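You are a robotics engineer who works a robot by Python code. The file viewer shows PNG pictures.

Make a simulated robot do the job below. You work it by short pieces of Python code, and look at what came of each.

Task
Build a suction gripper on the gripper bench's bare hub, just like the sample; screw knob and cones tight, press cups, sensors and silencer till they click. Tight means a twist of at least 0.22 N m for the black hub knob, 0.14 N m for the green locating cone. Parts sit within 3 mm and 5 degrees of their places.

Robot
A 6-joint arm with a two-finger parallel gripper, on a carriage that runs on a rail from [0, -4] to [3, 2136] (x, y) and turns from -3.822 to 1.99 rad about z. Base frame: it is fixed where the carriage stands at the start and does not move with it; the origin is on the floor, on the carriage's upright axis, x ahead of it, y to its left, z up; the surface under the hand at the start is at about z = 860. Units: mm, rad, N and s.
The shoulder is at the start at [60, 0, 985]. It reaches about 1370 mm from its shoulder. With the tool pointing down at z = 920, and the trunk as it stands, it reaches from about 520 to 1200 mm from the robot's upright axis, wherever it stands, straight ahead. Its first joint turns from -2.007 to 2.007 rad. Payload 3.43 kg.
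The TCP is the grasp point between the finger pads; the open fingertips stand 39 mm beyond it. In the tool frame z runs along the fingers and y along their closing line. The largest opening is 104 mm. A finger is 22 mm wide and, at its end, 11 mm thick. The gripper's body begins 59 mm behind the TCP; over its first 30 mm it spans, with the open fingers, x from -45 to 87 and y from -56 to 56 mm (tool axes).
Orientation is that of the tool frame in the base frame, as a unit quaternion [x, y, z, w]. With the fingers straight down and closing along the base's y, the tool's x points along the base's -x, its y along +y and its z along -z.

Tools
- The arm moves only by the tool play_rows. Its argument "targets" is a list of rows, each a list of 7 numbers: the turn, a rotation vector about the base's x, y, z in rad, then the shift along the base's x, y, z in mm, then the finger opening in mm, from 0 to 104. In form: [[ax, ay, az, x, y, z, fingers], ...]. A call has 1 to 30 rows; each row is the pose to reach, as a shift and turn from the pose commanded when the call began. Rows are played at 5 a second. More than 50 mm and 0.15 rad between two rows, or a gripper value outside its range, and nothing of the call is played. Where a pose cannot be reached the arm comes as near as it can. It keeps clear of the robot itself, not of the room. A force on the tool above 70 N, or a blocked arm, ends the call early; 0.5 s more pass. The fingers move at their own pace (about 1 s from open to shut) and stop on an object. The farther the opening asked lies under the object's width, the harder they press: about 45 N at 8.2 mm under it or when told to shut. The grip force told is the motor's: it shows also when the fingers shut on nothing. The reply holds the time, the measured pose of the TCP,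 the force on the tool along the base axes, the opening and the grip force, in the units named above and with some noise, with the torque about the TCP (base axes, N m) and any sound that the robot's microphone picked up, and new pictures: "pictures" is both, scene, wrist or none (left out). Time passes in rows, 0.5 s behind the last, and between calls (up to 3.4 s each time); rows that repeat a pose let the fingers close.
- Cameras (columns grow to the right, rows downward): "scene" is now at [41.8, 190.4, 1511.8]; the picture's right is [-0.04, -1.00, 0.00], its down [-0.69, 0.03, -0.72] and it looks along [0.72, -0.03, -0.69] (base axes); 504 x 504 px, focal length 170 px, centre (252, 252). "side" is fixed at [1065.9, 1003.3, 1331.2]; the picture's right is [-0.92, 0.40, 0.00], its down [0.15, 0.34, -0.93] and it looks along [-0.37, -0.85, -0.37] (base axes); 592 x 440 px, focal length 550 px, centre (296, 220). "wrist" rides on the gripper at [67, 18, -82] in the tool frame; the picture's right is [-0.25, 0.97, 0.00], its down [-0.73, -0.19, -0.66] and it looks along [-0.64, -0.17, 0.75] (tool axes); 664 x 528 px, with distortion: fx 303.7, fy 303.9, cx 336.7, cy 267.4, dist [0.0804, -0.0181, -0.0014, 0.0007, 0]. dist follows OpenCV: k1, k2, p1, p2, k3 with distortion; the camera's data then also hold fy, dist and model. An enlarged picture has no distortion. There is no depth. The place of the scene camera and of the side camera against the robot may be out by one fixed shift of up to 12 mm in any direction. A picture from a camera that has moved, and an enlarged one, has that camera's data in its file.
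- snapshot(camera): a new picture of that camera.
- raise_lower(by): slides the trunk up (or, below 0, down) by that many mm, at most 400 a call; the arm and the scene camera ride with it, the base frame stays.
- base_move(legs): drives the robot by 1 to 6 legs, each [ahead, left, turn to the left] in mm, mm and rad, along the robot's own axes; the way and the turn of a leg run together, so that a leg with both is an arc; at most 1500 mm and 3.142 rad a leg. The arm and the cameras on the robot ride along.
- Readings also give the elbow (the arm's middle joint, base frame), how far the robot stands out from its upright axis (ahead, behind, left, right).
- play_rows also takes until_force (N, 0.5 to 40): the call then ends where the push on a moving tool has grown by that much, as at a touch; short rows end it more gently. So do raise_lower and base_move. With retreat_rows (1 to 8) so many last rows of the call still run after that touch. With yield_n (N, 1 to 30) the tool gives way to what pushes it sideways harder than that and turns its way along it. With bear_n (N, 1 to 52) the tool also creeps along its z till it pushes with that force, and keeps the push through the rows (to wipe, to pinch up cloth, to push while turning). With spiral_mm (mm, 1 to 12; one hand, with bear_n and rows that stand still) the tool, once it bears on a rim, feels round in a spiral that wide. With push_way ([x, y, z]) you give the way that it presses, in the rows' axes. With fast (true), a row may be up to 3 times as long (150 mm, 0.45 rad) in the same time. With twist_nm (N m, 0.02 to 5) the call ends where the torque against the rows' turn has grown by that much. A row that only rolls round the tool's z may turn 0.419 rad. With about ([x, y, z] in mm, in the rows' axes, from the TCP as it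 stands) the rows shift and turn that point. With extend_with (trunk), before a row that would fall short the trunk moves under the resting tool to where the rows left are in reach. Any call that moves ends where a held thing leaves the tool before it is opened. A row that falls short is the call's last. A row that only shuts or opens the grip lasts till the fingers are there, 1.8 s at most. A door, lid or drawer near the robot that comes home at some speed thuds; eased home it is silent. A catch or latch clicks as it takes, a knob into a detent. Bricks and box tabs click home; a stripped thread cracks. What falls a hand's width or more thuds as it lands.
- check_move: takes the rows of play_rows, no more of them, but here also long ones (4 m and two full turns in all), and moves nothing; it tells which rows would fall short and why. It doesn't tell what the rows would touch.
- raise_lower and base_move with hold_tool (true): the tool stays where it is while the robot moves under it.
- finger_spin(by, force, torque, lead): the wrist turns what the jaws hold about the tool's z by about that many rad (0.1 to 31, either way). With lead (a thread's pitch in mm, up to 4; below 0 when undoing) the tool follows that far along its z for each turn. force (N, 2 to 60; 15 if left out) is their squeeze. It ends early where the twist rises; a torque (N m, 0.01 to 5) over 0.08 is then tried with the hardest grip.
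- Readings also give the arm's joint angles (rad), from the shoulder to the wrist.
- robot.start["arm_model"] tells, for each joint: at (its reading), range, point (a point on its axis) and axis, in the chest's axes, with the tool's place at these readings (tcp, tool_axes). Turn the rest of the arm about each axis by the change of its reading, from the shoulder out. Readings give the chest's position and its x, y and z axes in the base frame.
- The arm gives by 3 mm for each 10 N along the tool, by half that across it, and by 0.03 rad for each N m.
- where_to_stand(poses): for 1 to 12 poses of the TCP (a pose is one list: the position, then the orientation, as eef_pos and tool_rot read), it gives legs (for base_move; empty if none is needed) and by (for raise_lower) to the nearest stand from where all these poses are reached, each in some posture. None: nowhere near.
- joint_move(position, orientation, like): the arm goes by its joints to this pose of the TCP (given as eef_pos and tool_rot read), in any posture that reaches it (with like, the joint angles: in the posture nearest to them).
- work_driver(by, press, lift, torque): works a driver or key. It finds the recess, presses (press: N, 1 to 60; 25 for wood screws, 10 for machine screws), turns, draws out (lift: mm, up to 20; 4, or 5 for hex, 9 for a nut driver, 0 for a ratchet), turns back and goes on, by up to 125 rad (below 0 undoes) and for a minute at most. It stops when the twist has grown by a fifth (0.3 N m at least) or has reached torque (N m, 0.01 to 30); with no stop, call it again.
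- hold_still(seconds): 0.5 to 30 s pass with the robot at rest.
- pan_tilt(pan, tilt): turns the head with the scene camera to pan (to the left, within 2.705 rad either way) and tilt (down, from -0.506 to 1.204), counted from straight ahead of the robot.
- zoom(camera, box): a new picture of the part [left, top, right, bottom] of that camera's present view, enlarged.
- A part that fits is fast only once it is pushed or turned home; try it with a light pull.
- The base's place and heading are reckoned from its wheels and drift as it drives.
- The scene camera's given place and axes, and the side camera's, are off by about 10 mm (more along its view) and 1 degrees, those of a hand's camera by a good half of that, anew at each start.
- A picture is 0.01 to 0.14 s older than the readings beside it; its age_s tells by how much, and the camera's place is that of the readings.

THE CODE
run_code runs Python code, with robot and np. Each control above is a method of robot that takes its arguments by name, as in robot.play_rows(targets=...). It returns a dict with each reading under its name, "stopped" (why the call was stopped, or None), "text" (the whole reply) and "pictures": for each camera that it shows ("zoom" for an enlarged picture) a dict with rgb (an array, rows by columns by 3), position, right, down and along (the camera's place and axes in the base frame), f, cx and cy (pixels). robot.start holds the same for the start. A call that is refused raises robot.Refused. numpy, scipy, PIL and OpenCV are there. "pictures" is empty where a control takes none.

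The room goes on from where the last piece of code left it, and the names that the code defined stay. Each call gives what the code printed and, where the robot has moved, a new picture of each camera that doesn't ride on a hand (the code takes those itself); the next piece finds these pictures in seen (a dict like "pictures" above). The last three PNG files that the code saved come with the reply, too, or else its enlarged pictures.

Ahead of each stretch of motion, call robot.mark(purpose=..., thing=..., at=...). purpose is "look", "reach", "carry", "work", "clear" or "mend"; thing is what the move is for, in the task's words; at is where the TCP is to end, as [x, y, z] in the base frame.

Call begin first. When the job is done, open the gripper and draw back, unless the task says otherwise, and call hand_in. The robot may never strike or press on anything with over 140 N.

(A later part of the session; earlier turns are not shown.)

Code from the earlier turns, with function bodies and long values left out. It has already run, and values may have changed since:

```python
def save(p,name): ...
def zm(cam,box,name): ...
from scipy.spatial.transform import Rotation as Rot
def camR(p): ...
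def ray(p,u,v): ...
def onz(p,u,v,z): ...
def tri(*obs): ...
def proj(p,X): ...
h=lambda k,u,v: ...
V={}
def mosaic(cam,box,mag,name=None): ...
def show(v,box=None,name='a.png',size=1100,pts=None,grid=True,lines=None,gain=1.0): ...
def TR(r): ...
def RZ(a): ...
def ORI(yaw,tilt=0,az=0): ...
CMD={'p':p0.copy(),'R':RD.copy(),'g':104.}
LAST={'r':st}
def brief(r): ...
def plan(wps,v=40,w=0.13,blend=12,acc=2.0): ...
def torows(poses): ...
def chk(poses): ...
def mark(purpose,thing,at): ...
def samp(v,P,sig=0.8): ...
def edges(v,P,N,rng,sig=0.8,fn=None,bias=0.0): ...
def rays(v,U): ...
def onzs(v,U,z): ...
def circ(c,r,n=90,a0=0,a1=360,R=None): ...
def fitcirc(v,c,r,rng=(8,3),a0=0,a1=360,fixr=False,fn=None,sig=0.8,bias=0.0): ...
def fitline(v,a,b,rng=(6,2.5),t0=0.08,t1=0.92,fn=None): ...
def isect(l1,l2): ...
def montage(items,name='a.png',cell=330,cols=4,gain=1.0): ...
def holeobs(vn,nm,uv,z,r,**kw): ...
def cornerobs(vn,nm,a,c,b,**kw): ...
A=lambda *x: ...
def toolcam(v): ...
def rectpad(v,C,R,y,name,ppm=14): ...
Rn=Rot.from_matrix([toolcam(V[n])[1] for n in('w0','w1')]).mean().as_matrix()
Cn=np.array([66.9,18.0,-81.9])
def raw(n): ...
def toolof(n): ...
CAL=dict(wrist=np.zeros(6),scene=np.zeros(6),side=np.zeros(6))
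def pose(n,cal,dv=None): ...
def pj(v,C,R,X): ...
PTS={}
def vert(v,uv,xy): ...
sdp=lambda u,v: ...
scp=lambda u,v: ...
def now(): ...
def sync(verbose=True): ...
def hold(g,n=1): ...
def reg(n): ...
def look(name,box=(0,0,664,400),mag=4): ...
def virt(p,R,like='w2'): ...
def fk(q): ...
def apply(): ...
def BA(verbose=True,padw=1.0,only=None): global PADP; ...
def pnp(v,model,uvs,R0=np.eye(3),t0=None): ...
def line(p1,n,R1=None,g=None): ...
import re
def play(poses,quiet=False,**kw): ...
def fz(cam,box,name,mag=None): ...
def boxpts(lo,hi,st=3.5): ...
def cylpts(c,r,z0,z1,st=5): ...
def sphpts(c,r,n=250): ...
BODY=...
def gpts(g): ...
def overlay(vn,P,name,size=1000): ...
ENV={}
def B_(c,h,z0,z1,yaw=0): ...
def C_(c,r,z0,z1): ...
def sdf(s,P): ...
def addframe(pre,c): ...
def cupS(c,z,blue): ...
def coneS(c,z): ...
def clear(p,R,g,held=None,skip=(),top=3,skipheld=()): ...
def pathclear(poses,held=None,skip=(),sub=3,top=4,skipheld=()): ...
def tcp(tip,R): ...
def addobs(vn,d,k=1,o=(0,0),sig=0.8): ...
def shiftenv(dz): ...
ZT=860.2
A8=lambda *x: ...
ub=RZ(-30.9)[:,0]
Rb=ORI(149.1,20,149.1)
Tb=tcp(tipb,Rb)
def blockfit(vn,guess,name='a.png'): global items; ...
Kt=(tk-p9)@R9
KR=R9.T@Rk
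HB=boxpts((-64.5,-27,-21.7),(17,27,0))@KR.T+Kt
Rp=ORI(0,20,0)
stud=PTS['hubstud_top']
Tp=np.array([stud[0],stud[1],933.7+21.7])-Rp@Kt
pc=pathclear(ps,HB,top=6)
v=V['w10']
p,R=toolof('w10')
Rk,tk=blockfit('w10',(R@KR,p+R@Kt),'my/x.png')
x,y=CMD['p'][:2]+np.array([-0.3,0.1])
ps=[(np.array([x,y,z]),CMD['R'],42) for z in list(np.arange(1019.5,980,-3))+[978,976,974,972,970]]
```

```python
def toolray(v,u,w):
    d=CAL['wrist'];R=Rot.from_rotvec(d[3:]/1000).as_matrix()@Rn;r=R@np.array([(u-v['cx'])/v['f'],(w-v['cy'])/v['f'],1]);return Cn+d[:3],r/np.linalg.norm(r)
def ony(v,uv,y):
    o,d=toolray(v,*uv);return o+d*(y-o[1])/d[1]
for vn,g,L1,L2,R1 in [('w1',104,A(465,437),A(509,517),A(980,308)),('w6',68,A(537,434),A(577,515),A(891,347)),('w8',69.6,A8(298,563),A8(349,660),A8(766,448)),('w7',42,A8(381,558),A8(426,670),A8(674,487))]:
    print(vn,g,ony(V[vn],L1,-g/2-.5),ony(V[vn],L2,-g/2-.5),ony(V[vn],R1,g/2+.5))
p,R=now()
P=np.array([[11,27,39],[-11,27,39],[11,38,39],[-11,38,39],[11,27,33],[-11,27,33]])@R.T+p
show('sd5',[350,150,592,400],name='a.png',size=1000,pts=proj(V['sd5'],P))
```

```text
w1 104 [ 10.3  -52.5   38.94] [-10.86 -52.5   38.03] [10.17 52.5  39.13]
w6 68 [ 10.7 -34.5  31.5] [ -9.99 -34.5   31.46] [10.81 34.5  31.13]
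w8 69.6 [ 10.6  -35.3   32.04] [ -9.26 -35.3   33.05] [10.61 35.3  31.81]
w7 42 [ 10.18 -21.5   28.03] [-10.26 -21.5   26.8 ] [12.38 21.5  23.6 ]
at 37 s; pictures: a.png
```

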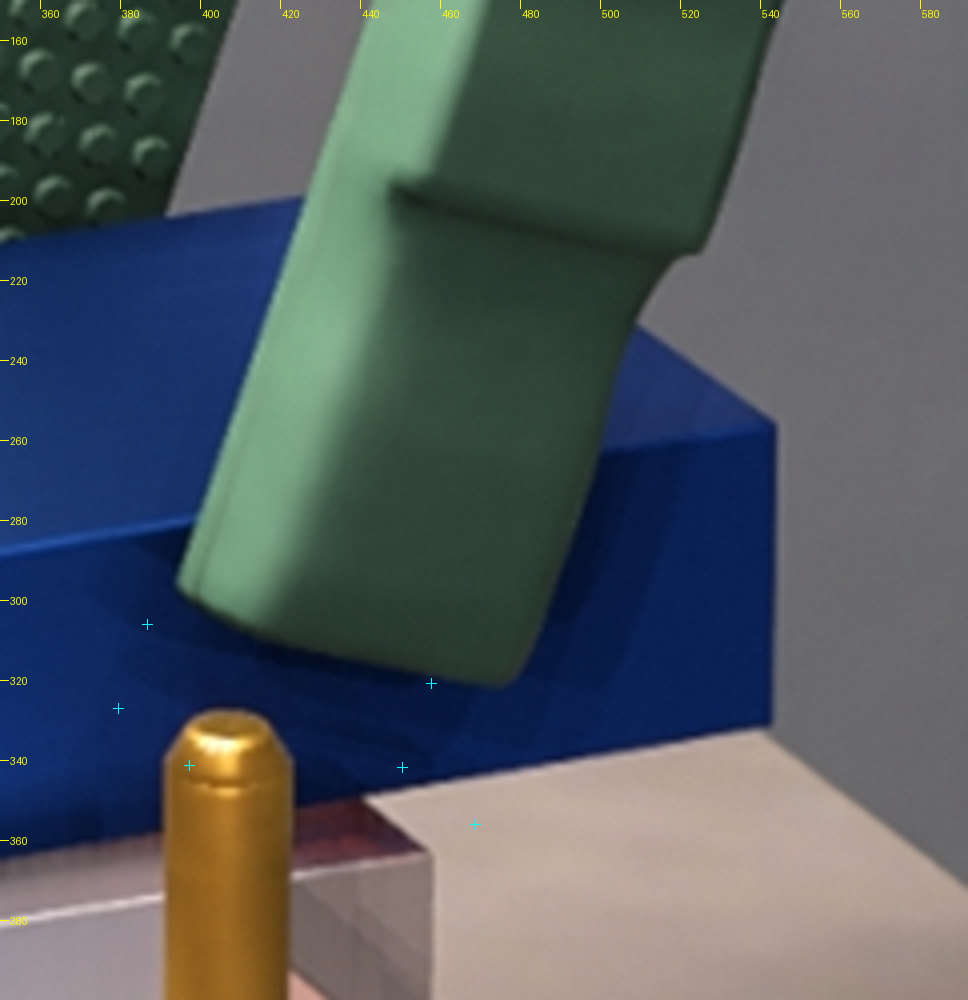

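```python
def tipz(g): return 39-0.2*(104-g)
def gpts(g):
    t=tipz(g)
    f=np.r_[boxpts((-11,g/2,t-27),(11,g/2+11,t),2.7),boxpts((-11,g/2,t-89),(11,g/2+17,t-27))]
    return dict(BODY,fing=np.r_[f,f*np.array([1,-1,1])])
def tcp(tip,R,g): return np.array(tip,float)-tipz(g)*R[:,2]
fz('scene',[290,130,504,344],'sc3');show('sc3',name='a.png',size=1008)
fz('side',[150,20,330,154],'sd6');show('sd6',name='b.png',size=1184)
fz('side',[175,160,275,234],'sd7');show('sd7',name='c.png',size=1184)
```

```text
at 37 s; pictures: a.png, b.png, c.png
```

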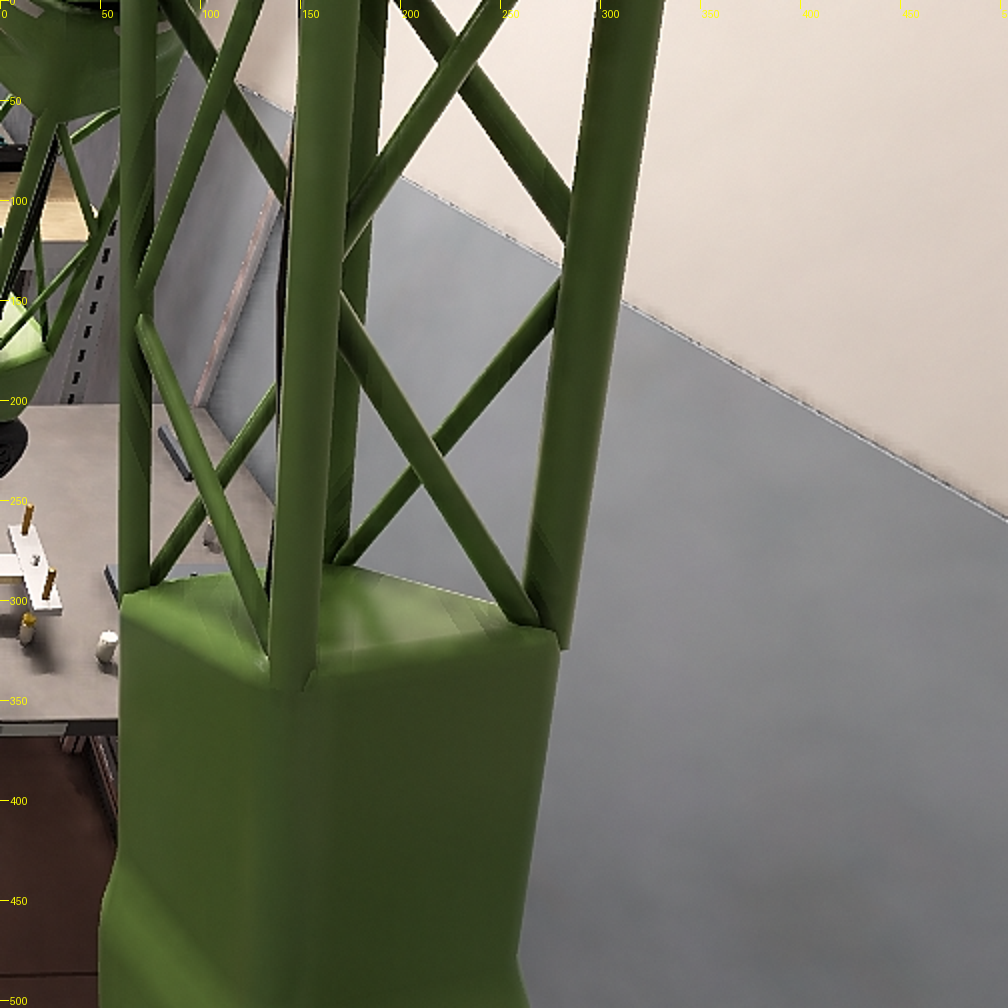

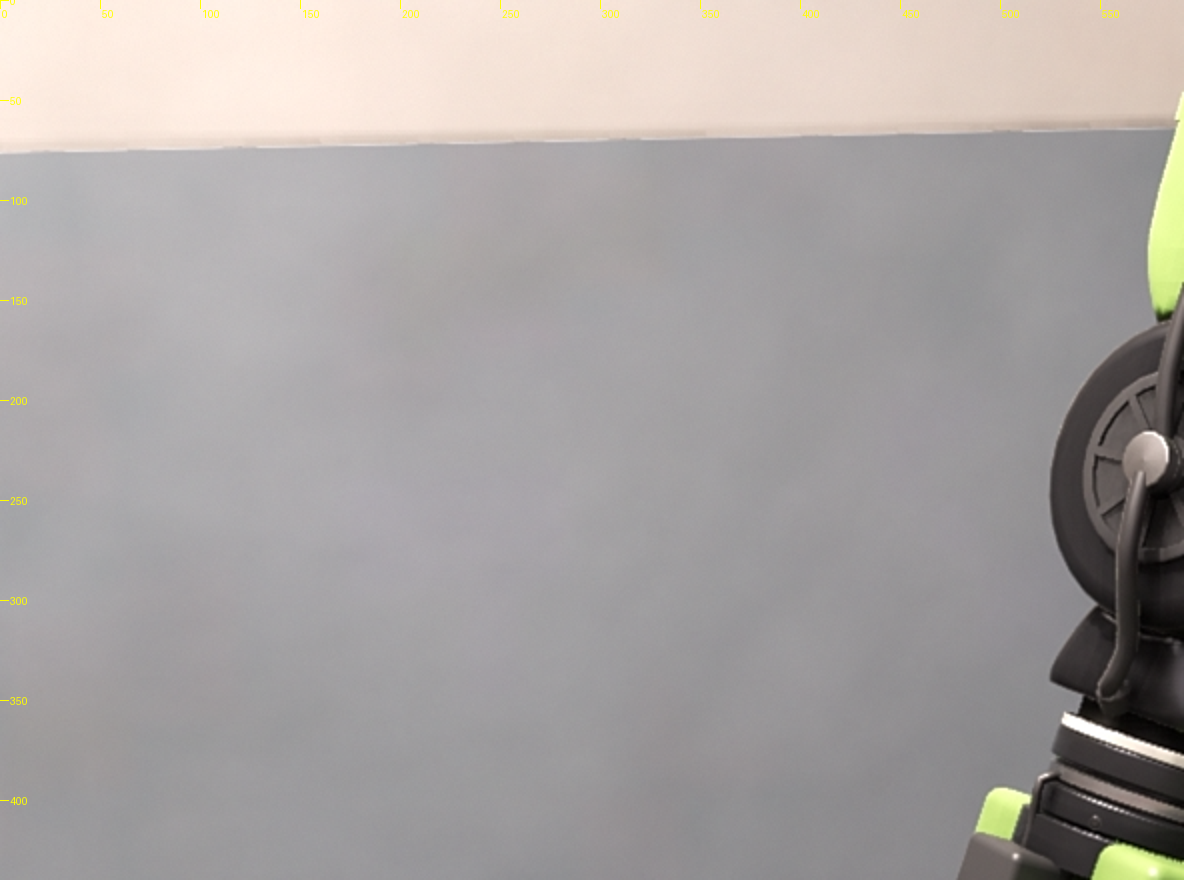

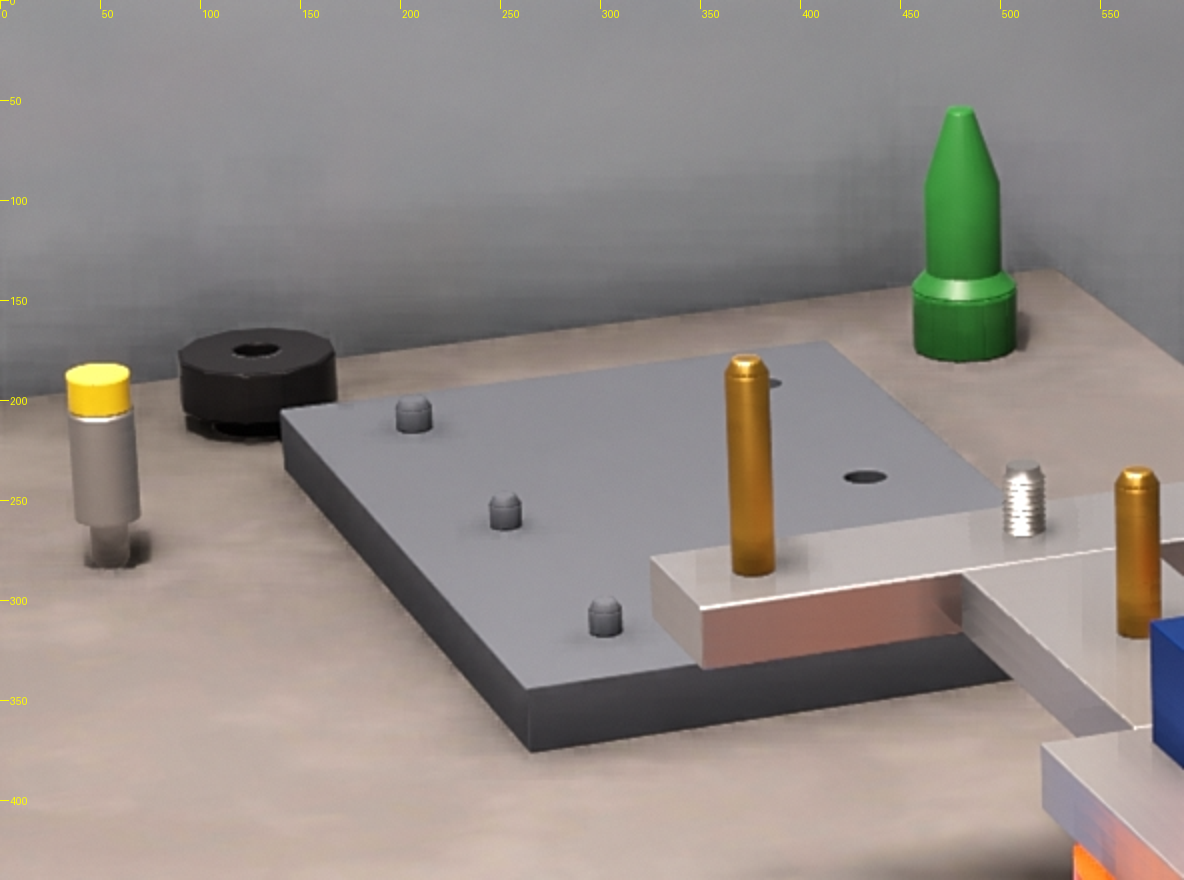

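```python
def plane(v,a,b):
    o,d1=ray(v,*a);o,d2=ray(v,*b);n=np.cross(d1,d2);n/=np.linalg.norm(n);return n,n@o
n1,c1=plane(V['sc3'],(402/2,176/2),(1005/2,517/2));n2,c2=plane(V['sd6'],(10/2,153/2),(1170/2,128/2))
for x in(400,700,1000):
    print(x,np.linalg.solve(np.array([n1,n2,[1,0,0]]),[c1,c2,x]))
v=V['sd7']
for nm,uv,z in [('edge0',(10,396),ZT),('corner',(1055,269),ZT),('trayB',(531,751),ZT),('trayB2',(285,469),ZT),('knobtop',(257,349),ZT+20),('sensfoot',(110,560),ZT),('cone2 foot',(965,347),ZT)]: print(nm,onz(v,uv[0]/2,uv[1]/2,z))
tb=onz(v,531/2,751/2,ZT);zt2=vert(v,(528/2,688/2),tb)[0];print(zt2,onz(v,828/2,341/2,zt2),onz(v,281/2,409/2,zt2))
print(onz(V['sc0'],1365/1.0145,552/1.0145,ZT),onz(V['sc3'],203/2,404/2,ZT))
show('sc0',[1150,320,1250,400],'a.png',size=700)
fz('side',[115,280,185,332],'sd8');show('sd8',name='b.png',size=1184)
for n in('S_knob','sensor_far','cone2_tip'):print(n,PTS[n])
```

```text
400 [ 400.   -437.07 1249.22]
700 [ 700.   -436.85 1248.7 ]
1000 [1000.   -436.63 1248.17]
edge0 [ 783.63 -427.43  860.2 ]
corner [ 528.38 -424.77  860.2 ]
trayB [ 738.74 -165.69  860.2 ]
trayB2 [ 739.13 -352.31  860.2 ]
knobtop [ 737.46 -378.38  880.2 ]
sensfoot [ 788.74 -308.7   860.2 ]
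cone2 foot [ 569.97 -375.4   860.2 ]
873.5333651444419 [ 611.28 -353.1   873.53] [ 738.68 -354.39  873.53]
[ 530.17 -428.4   860.2 ] [1120.82 -428.23  860.2 ]
S_knob [984.78 340.21 972.86]
sensor_far [ 788.88 -305.8   903.58]
cone2_tip [ 569.74 -376.38  918.02]
at 37 s; pictures: a.png, b.png
```

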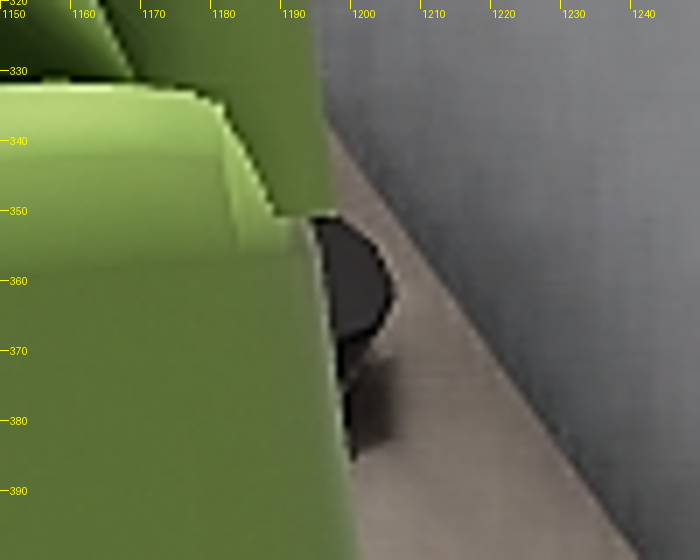

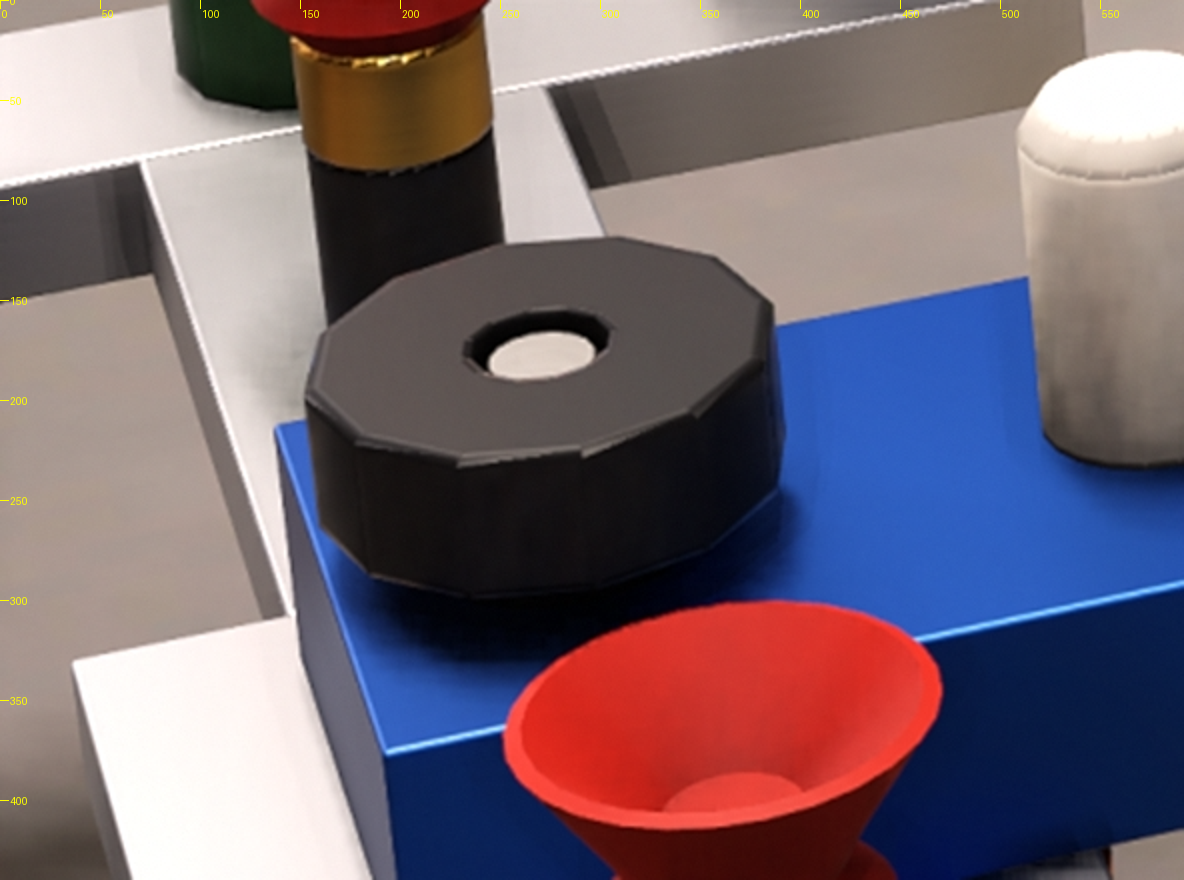

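```python
ENV['wall']=[B_((800,-636),(900,200),0,2500)]
ENV['tray2']=[B_((675,-259.5),(64,94),ZT,873.5),B_((719,-259),(5,75),ZT,881)]
ENV['block']=[B_((stud[0]-23,stud[1]),(41,27),933.7,955.5)]
ENV['knob']=[C_((737.5,-379),18.5,ZT,880)];ENV['silencer']=[C_(PTS['silencer'],9.3,ZT,899.5)]
BODY['wrist']=np.r_[cylpts((0,0),35,-185,-115),sphpts((0,0,-215),60,400)]
Rk_=ORI(-90,6,-90);Tk=tcp((737.5,-379,866.5),Rk_,36)
print(Tk,clear(Tk,Rk_,50,top=6))
p=CMD['p'].copy();g=CMD['g'];CMD['g']=72
ps=plan([(p+[-3,0,28],None,72,10),(p+[0,-5,75],ORI(-5,10,0),68,22),((700,-200,1030),ORI(-60,4,-60),56),(Tk-95*Rk_[:,2],Rk_,52),(Tk-45*Rk_[:,2],Rk_,52,20)])
print(pathclear(ps,top=6));chk(ps);CMD['g']=g
```

```text
[ 737.5  -376.34  891.76] [(2.4, 'fing', 'table'), (6.5, 'fing', 'knob'), (13.7, 'fing', 'tray2'), (21.8, 'box', 'wall'), (22.2, 'wrist', 'wall'), (42.0, 'body', 'wall')]
[(8.9, 'fing', 'block', 0), (9.5, 'fing', 'frame', 0), (23.9, 'fing', 'stud', 0), (24.8, 'fing', 'base', 0), (26.5, 'box', 'wall', 20), (26.9, 'wrist', 'wall', 20)]
21 rows; would fall short: row 16, 17, 18, 19, 20, 21 (row 16: the arm would meet the robot's body; short by 37.0 mm and 0.105 rad; no clear posture reaches the last pose from here; it does with the tool turned by [-0.524, 0.0, 0.0] rad about the base axes; with extend_with the robot looks for a place from which the rows are in reach)
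at 37 s; pictures: scene, side
```

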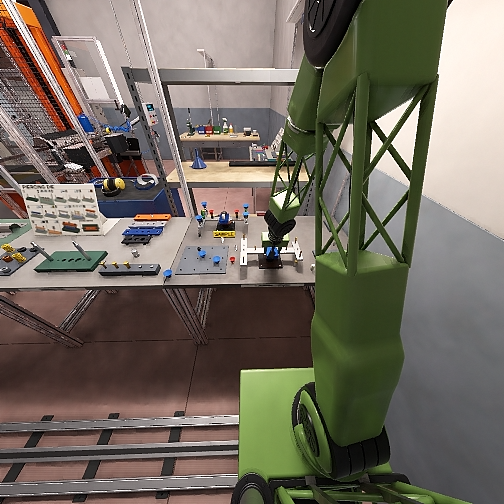

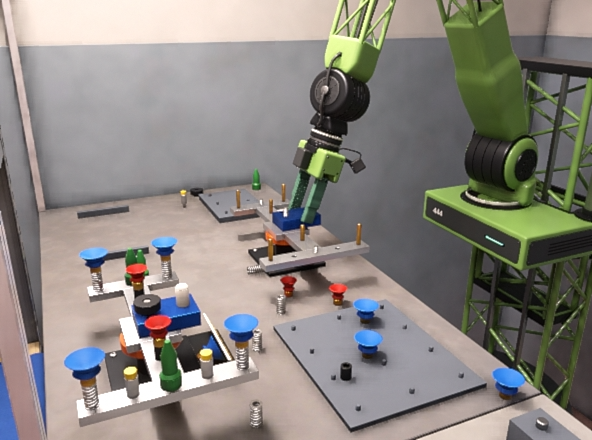

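```python
def P7(p,R): return [*map(float,p),*map(float,Rot.from_matrix(R).as_quat())]
def chk1(p,R,via=()):
    return robot.check_move(targets=torows([(np.array(a,float),b,50) for a,b in list(via)+[(p,R)]]))['text']
via=[((680,60,1060),ORI(0))]
for y in(-240,-270,-300,-330,-360):
    print(y,chk1((737,y,900),ORI(-90),via)[:110])
print('cone2',chk1((570,-374,900),Rk_,via)[:400])
print('blue3',chk1((580,579,900),ORI(0),via)[:200])
poses=[P7(Tk,Rk_),P7(Tk+[0,10,100],Rk_),P7((570,-374,895),Rk_),P7((789,-306,910),ORI(-90))]
print(robot.where_to_stand(poses=poses)['text'])
print(robot.where_to_stand(poses=poses+[P7((580,579,900),ORI(0)),P7((676,81,990),ORI(0)),P7((592,216,990),ORI(0)),P7((880,480,900),ORI(0,35,0))])['text'])
```

```text
-240 would fall short: row 1, 2 (row 1: the arm can't take that pose from this posture; short by 97.0 mm and 0.332 
-270 would fall short: row 1, 2 (row 1: the arm can't take that pose from this posture; short by 97.0 mm and 0.332 
-300 would fall short: row 1, 2 (row 1: the arm can't take that pose from this posture; short by 97.0 mm and 0.332 
-330 would fall short: row 1, 2 (row 1: the arm can't take that pose from this posture; short by 97.0 mm and 0.332 
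-360 would fall short: row 1, 2 (row 1: the arm can't take that pose from this posture; short by 97.0 mm and 0.332 
cone2 would fall short: row 1, 2 (row 1: the arm can't take that pose from this posture; short by 97.0 mm and 0.332 rad; no clear posture reaches the last pose from here; with extend_with the robot looks for a place from which the rows are in reach)
blue3 would fall short: row 1, 2 (row 1: the arm can't take that pose from this posture; short by 97.0 mm and 0.332 rad; no clear posture reaches the last pose from here; with extend_with the robot looks fo
legs: [[0.0, 0.0, -0.262]]
by: 0.0
legs: None
by: None
at 37 s; pictures: scene, side
```

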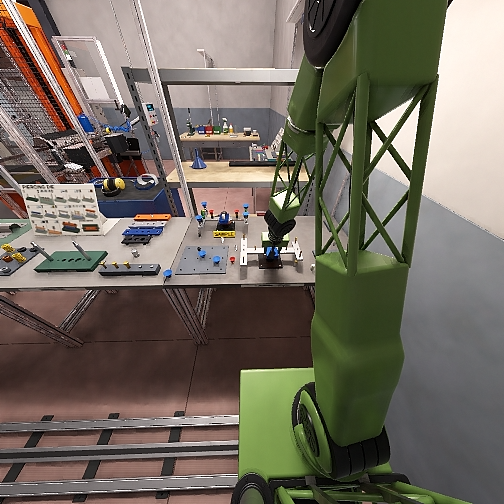

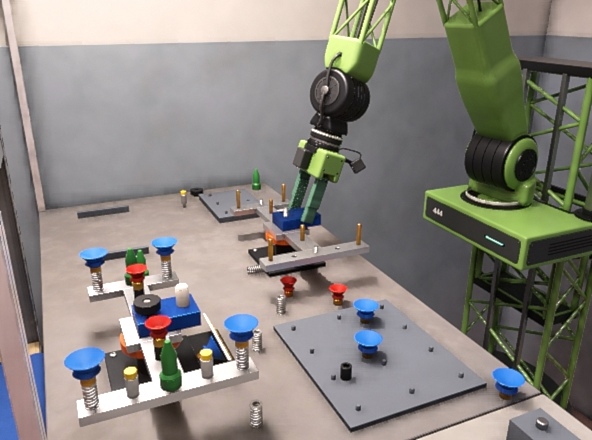

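```python
via=[(a,b) for a,b,c in ps[:9]]+[((700,0,1050),ORI(0))]
def short(t):
    m=re.search(r'\(row \d+: ([^;]*); short by ([\d.]+)',t);return 'ok' if t.startswith('every') else (m.group(1)[:40]+' '+m.group(2) if m else t[:150])
for y in(-240,-270,-300,-330):
    print(y,short(chk1((737,y,900),ORI(-90),via)))
for P in[(580,579,900),(580,450,900),(580,350,900),(660,354,900),(704,434,900),(755,465,900),(592,216,990),(837,344,900),(602,-122,900),(789,-306,900)]:
    print(P,short(chk1(P,ORI(0),via)))
print(short(chk1((880,480,900),ORI(0,35,0),via)))
for nm,ps_ in dict(blue3=[P7((580,579,900),ORI(0))],b3hub=[P7((580,579,900),ORI(0)),P7((592,216,990),ORI(0)),P7((624,-53,990),ORI(0))],right=poses+[P7((676,81,990),ORI(0)),P7((676,216,990),ORI(0))]).items():
    print(nm,robot.where_to_stand(poses=ps_)['text'])
```

```text
-240 ok
-270 the arm would meet the robot's body 7.0
-300 the arm would meet the robot's body 42.0
-330 the arm would meet the robot's body 77.0
(580, 579, 900) the arm would meet the robot's body 370.0
(580, 450, 900) the arm would meet the robot's body 247.0
(580, 350, 900) the arm would meet the robot's body 150.0
(660, 354, 900) the arm would meet the robot's body 128.0
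(704, 434, 900) the arm would meet the robot's body 197.0
(755, 465, 900) the arm would meet the robot's body 218.0
(592, 216, 990) the arm would meet the robot's body 11.0
(837, 344, 900) the arm would meet the robot's body 58.0
(602, -122, 900) ok
(789, -306, 900) the arm would meet the robot's body 30.0
the arm would meet the robot's body 247.0
blue3 legs: [[0.0, 0.0, 0.524]]
by: 0.0
b3hub legs: None
by: None
right legs: None
by: None
at 37 s; pictures: scene, side
```

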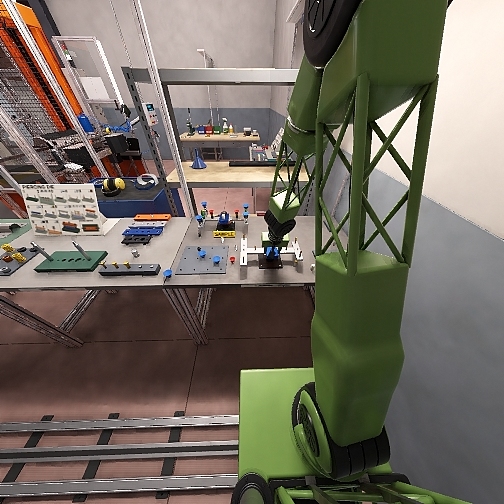

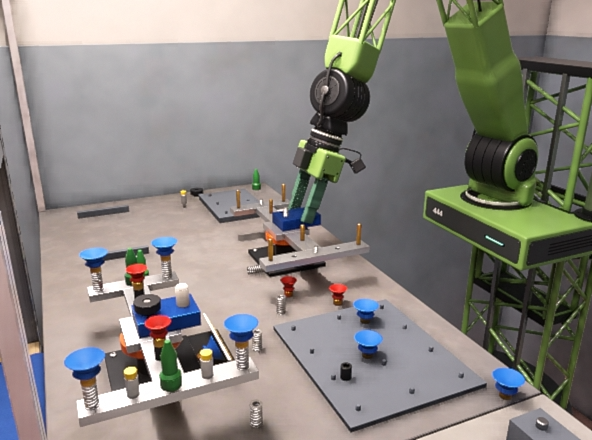

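```python
p=CMD['p'].copy()
mark('clear','blue block',p+[0,-5,75])
play(hold(72),quiet=True)
ps=plan([(p+[-3,0,28],None,72,10),(p+[2,-5,72],ORI(-5,9,0),68,22),((725,-110,1040),ORI(-50,3,-50),56)])
print(pathclear(ps,top=4));r=play(ps)
before=dict(r);pb,Rb_=now()
fz('scene',[168,190,252,274],'scA');show('scA',name='a.png',size=1008)
mark('reach','black hub knob',Tk)
r=robot.base_move(legs=[[0,0,-0.14]]);print(r['text']);LAST['r']=r
print(now()[0],RZ(np.degrees(-0.14))@pb)
print({a:b for a,b in r['pictures']['scene'].items() if a!='rgb'})
```

```text
[(8.9, 'fing', 'block', 0), (9.4, 'fing', 'frame', 0), (23.9, 'fing', 'stud', 0), (24.8, 'fing', 'base', 0)]
t 41.7 pos [ 725.8 -109.6 1038.7] cmd [ 725. -110. 1040.] rot err [ 4.3 -0.4  0.9] F [-0.2, -0.4, -0.6] T [0.02, 0.01, -0.05] gap 56.1 grip 0.1 q [0.154, 0.452, 0.0, 2.018, -0.054, 0.632, 0.763]  
   | joints allow a turn about the tool's z of: [2.094, -3.665]
time_s: 42.9
eef_pos: [702.7, -211.4, 1039.3]
tool_rot: [0.485, 0.874, -0.012, 0.024]
contact_force: [-0.2, -0.1, 0.1]
torque: [-0.03, 0.0, 0.01]
finger_gap: 56.1
grasp_force: 0.1
joint angles: [0.154, 0.452, 0.0, 2.018, -0.054, 0.632, 0.763]
elbow: [388.2, -108.0, 1582.0]
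trunk travel left (down, up): [-600.0, 390.0]
robot x, y, heading: [-0.7, -1.9, -0.141]
stands out: [782.0, 463.0, 2362.0, 250.0]
chest position: [-0.0, 0.1, 985.1]
chest axes: [[0.9901, -0.1405, 0.0], [0.1405, 0.9901, 0.0], [0.0, 0.0, 1.0]]
head pan, tilt: [-0.042, 0.763]
[ 702.2  -210.47 1039.68] [ 704.38 -210.68 1039.82]
{'position': array([  68.2,  182.6, 1511.6]), 'right': array([-0.18, -0.98,  0.  ]), 'down': array([-0.68,  0.13, -0.72]), 'along': array([ 0.71, -0.13, -0.69]), 'f': 170.5, 'cx': 252.0, 'cy': 252.0, 'age_s': 0.121}
at 43 s; pictures: scene, side, a.png
```

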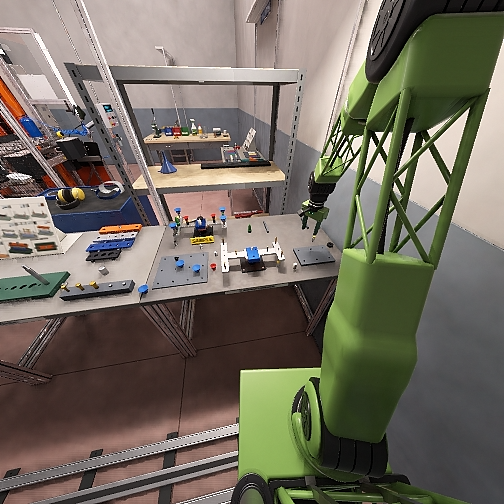

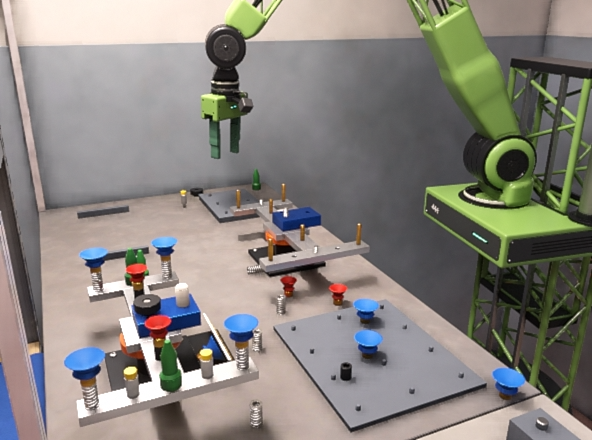

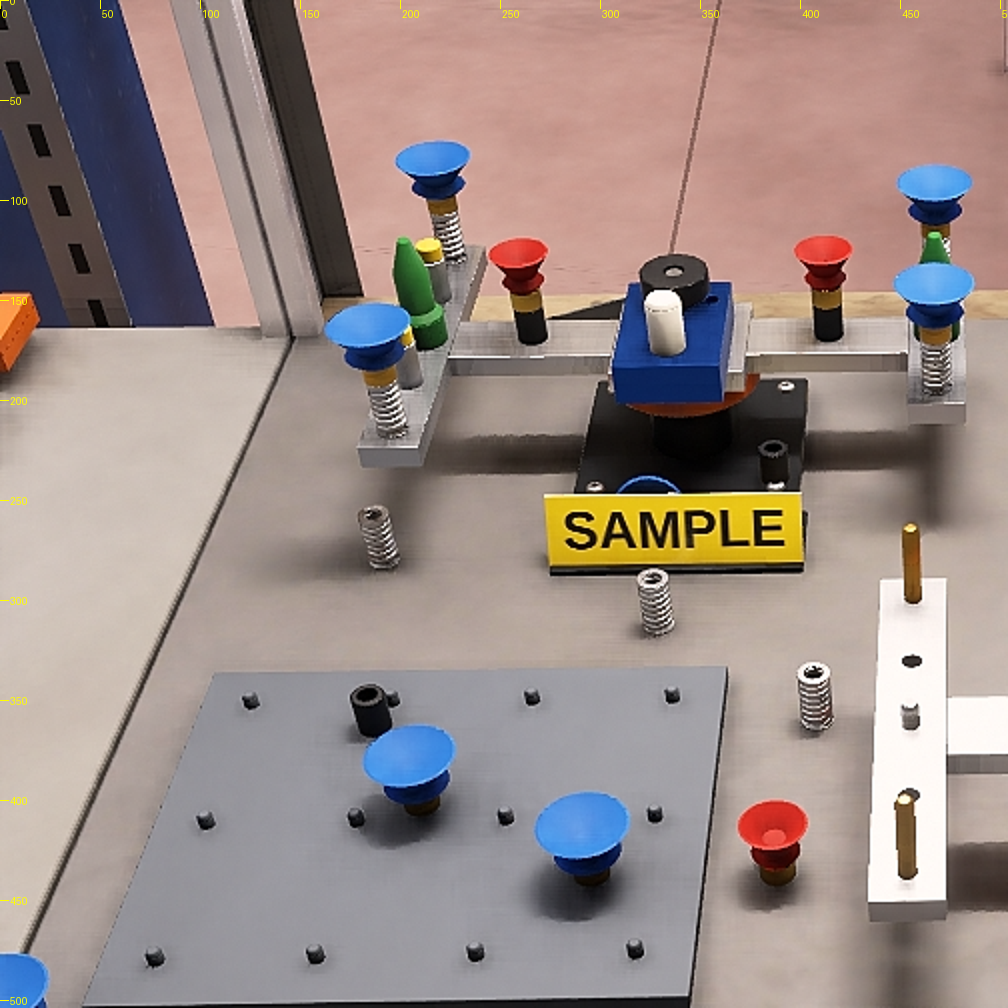

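```python
az0=np.arctan2(-0.9991,-0.0419)
def pose(n,cal,dv=None):
    c,R=raw(n);d=cal[V[n]['cam']]
    if V[n]['cam']=='wrist':
        p,Rt=toolof(n)
        if dv is not None: p=p+dv[:3];Rt=Rot.from_rotvec(dv[3:]/1000).as_matrix()@Rt
        return p+Rt@(Cn+d[:3]),Rt@Rot.from_rotvec(d[3:]/1000).as_matrix()@Rn
    Rh=RZ(np.degrees(np.arctan2(R[1,0],R[0,0])-az0)) if V[n]['cam']=='scene' else np.eye(3)
    return c+Rh@d[:3],Rot.from_rotvec(Rh@d[3:]/1000).as_matrix()@R
def afterbase(r,r0):
    a=np.array(r['chest axes']).T@np.array(r0['chest axes']);h=np.degrees(np.arctan2(a[1,0],a[0,0]))
    CMD['p']=RZ(h)@CMD['p'];CMD['R']=RZ(h)@CMD['R'];print('turned',np.radians(h),'cmd',CMD['p'],'eef',r['eef_pos'])
afterbase(r,before)
fz('scene',[212,214,296,298],'sc4');v=V['sc4']
names=['M_B','M_C','M_D','M_RL','M_RR','M_stR','hubstud_top','M_s2','M_x1','M_x2','silencer','cone1','red2_top','spring3_top','H_screw1']
show('sc4',name='a.png',size=1300,pts=proj(v,np.array([PTS[n] for n in names])))
fz('scene',[280,205,364,289],'sc5');v=V['sc5']
show('sc5',name='b.png',size=1260,pts=proj(v,np.array([PTS[n] for n in ['sensor_far','cone2_tip','silencer']]+[(737.5,-379,880)])))
```

```text
turned -0.14096369137254375 cmd [ 702.35 -210.77 1040.  ] eef [702.7, -211.4, 1039.3]
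at 43 s; pictures: a.png, b.png
```

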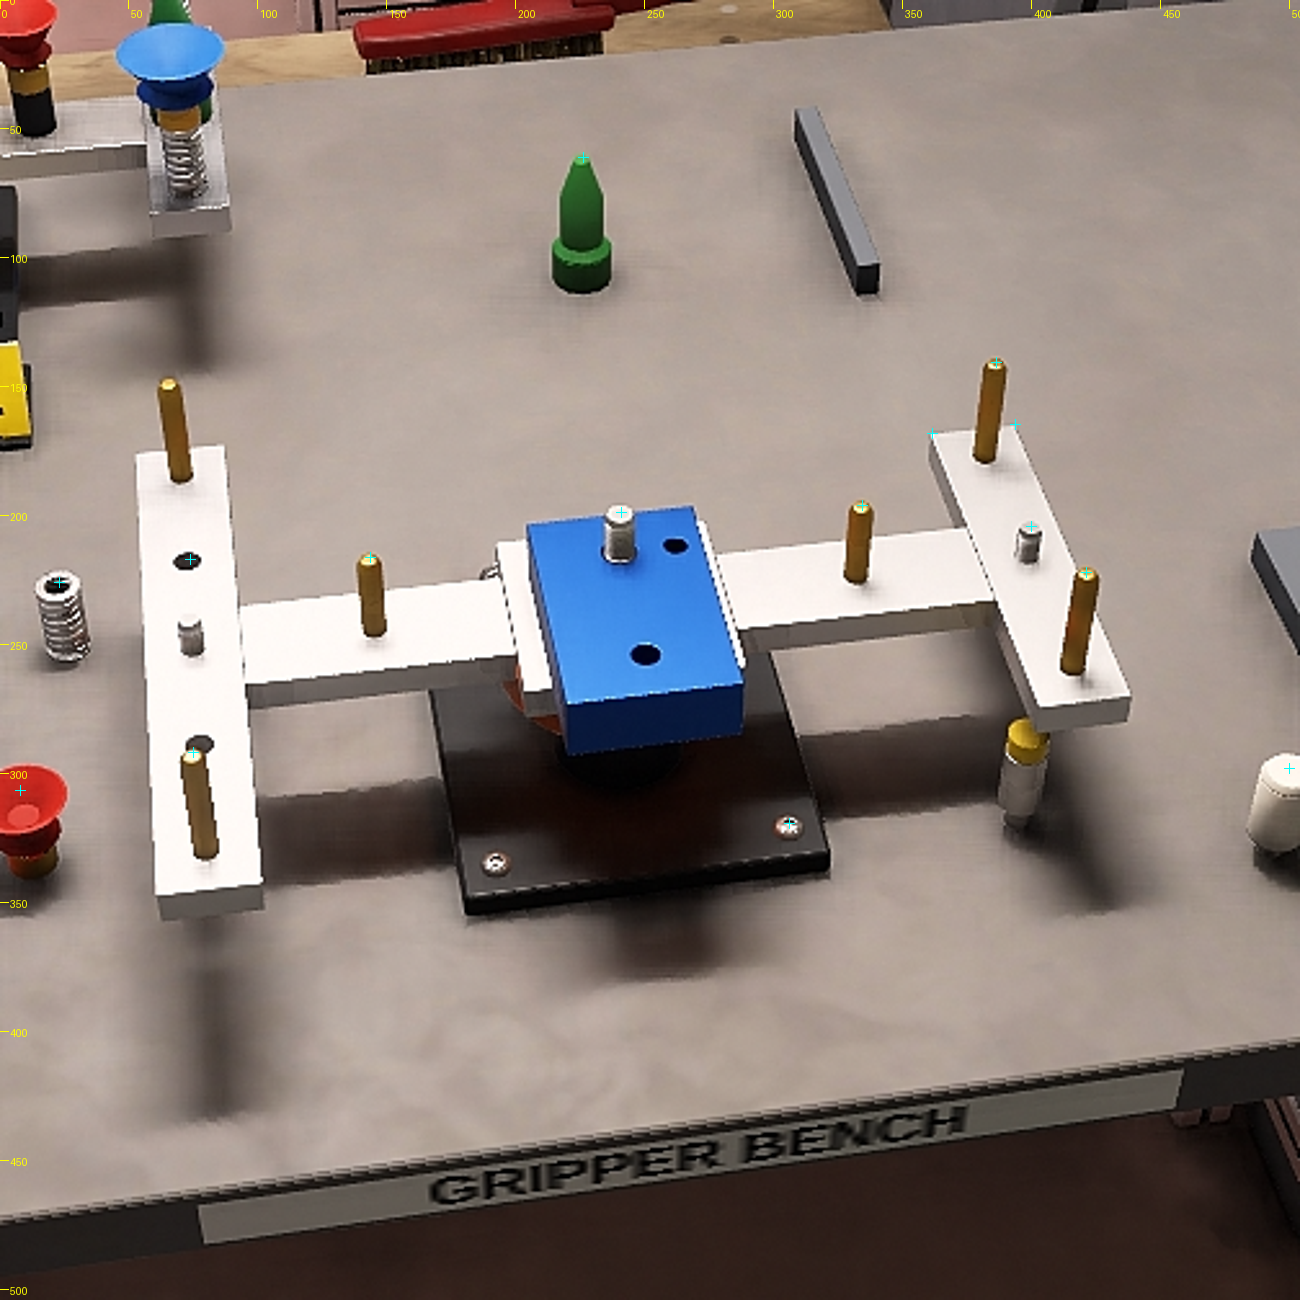

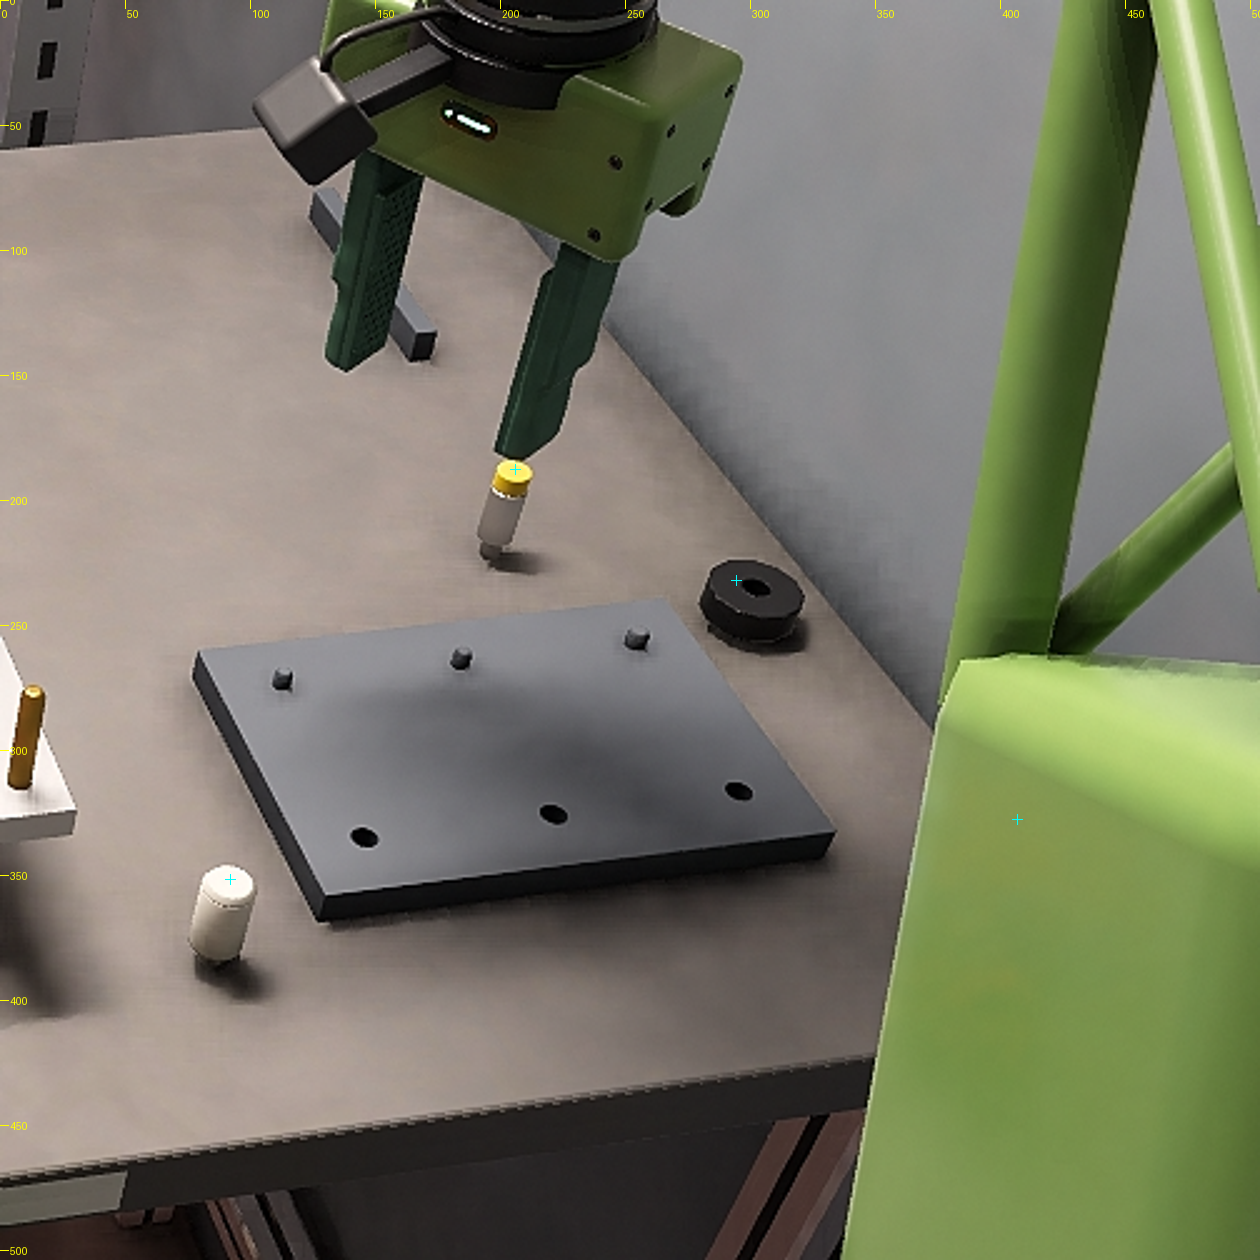

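```python
kn,e=tri((V['sc5'],756/2.5,587/2.5),(V['sd7'],257/2,349/2));print(kn,e)
ENV['knob']=[C_(kn,18.5,ZT,kn[2])]
for tilt in(6,8,10):
    Rk_=ORI(-90,tilt,-90);Tk=tcp((kn[0],kn[1],ZT+7),Rk_,36);print(tilt,Tk,clear(Tk,Rk_,50,top=6))
Rk_=ORI(-90,8,-90);Tk=tcp((kn[0],kn[1],ZT+7),Rk_,36)
ps=plan([(Tk-100*Rk_[:,2],Rk_,52),(Tk-45*Rk_[:,2],Rk_,52,20)])
print(pathclear(ps,top=6));chk(ps+[(Tk,Rk_,50)])
```

```text
[ 735.45 -386.78  877.45] [0. 0.]
6 [ 735.45 -384.12  892.46] [(3.1, 'fing', 'table'), (6.5, 'fing', 'knob'), (14.0, 'box', 'wall'), (14.5, 'wrist', 'wall'), (21.5, 'fing', 'tray2'), (34.2, 'body', 'wall')]
8 [ 735.45 -383.24  892.35] [(2.7, 'fing', 'table'), (6.5, 'fing', 'knob'), (17.4, 'box', 'wall'), (21.1, 'fing', 'tray2'), (22.7, 'wrist', 'wall'), (37.2, 'body', 'wall')]
10 [ 735.45 -382.37  892.21] [(2.3, 'fing', 'table'), (6.5, 'fing', 'knob'), (20.7, 'fing', 'tray2'), (20.8, 'box', 'wall'), (31.1, 'wrist', 'wall'), (37.9, 'fing', 'wall')]
[(23.6, 'box', 'wall', 8), (29.0, 'wrist', 'wall', 8), (31.9, 'fing', 'knob', 8), (37.4, 'fing', 'tray2', 8), (43.5, 'body', 'wall', 8), (44.1, 'fing', 'wall', 8)]
10 rows; every row is in reach
at 43 s; pictures: scene, side
```

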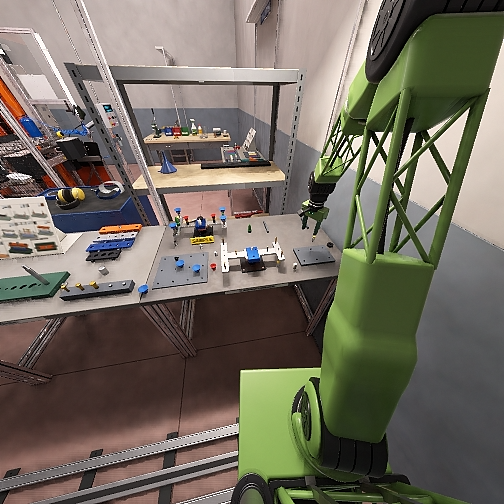

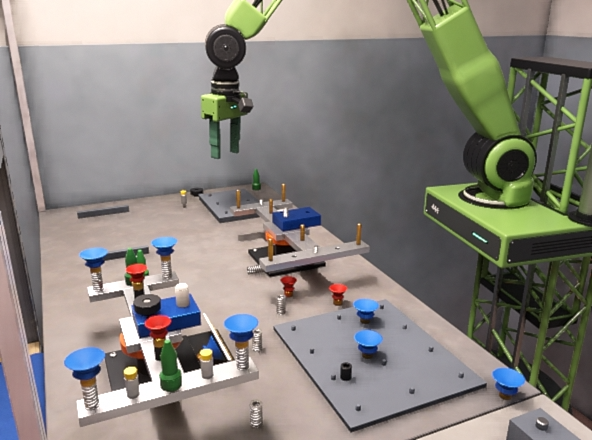

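```python
Rk_=ORI(-90,7,-90);Tk=tcp((kn[0],kn[1],ZT+6.5),Rk_,36)
mark('reach','black hub knob',Tk)
ps=plan([(Tk-105*Rk_[:,2]+[0,8,0],Rk_,52,32),(Tk-35*Rk_[:,2],Rk_,50,20)])
print(pathclear(ps,top=4));r=play(ps)
look('w11',(175,30,500,290));show('w11',name='a.png',size=1100)
```

```text
[(20.0, 'box', 'wall', 9), (22.1, 'fing', 'knob', 9), (22.9, 'wrist', 'wall', 9), (30.1, 'fing', 'tray2', 9)]
t 45.2 pos [ 738.1 -379.9  926.7] cmd [ 735.45 -379.42  926.65] rot err [0.4 0.1 1.4] F [-1.0, 0.0, 0.0] T [-0.01, -0.02, 0.01] gap 50.3 grip 0.1 q [0.33, 0.672, 0.0, 1.88, -0.208, 0.543, 1.272]  
   | joints allow a turn about the tool's z of: [1.745, -4.189]
w11 tool [ 736.66 -379.22  926.94] -cmd [1.21 0.2  0.29] rot mrad [1.91 1.   4.39]
at 45 s; pictures: scene, side, a.png
```

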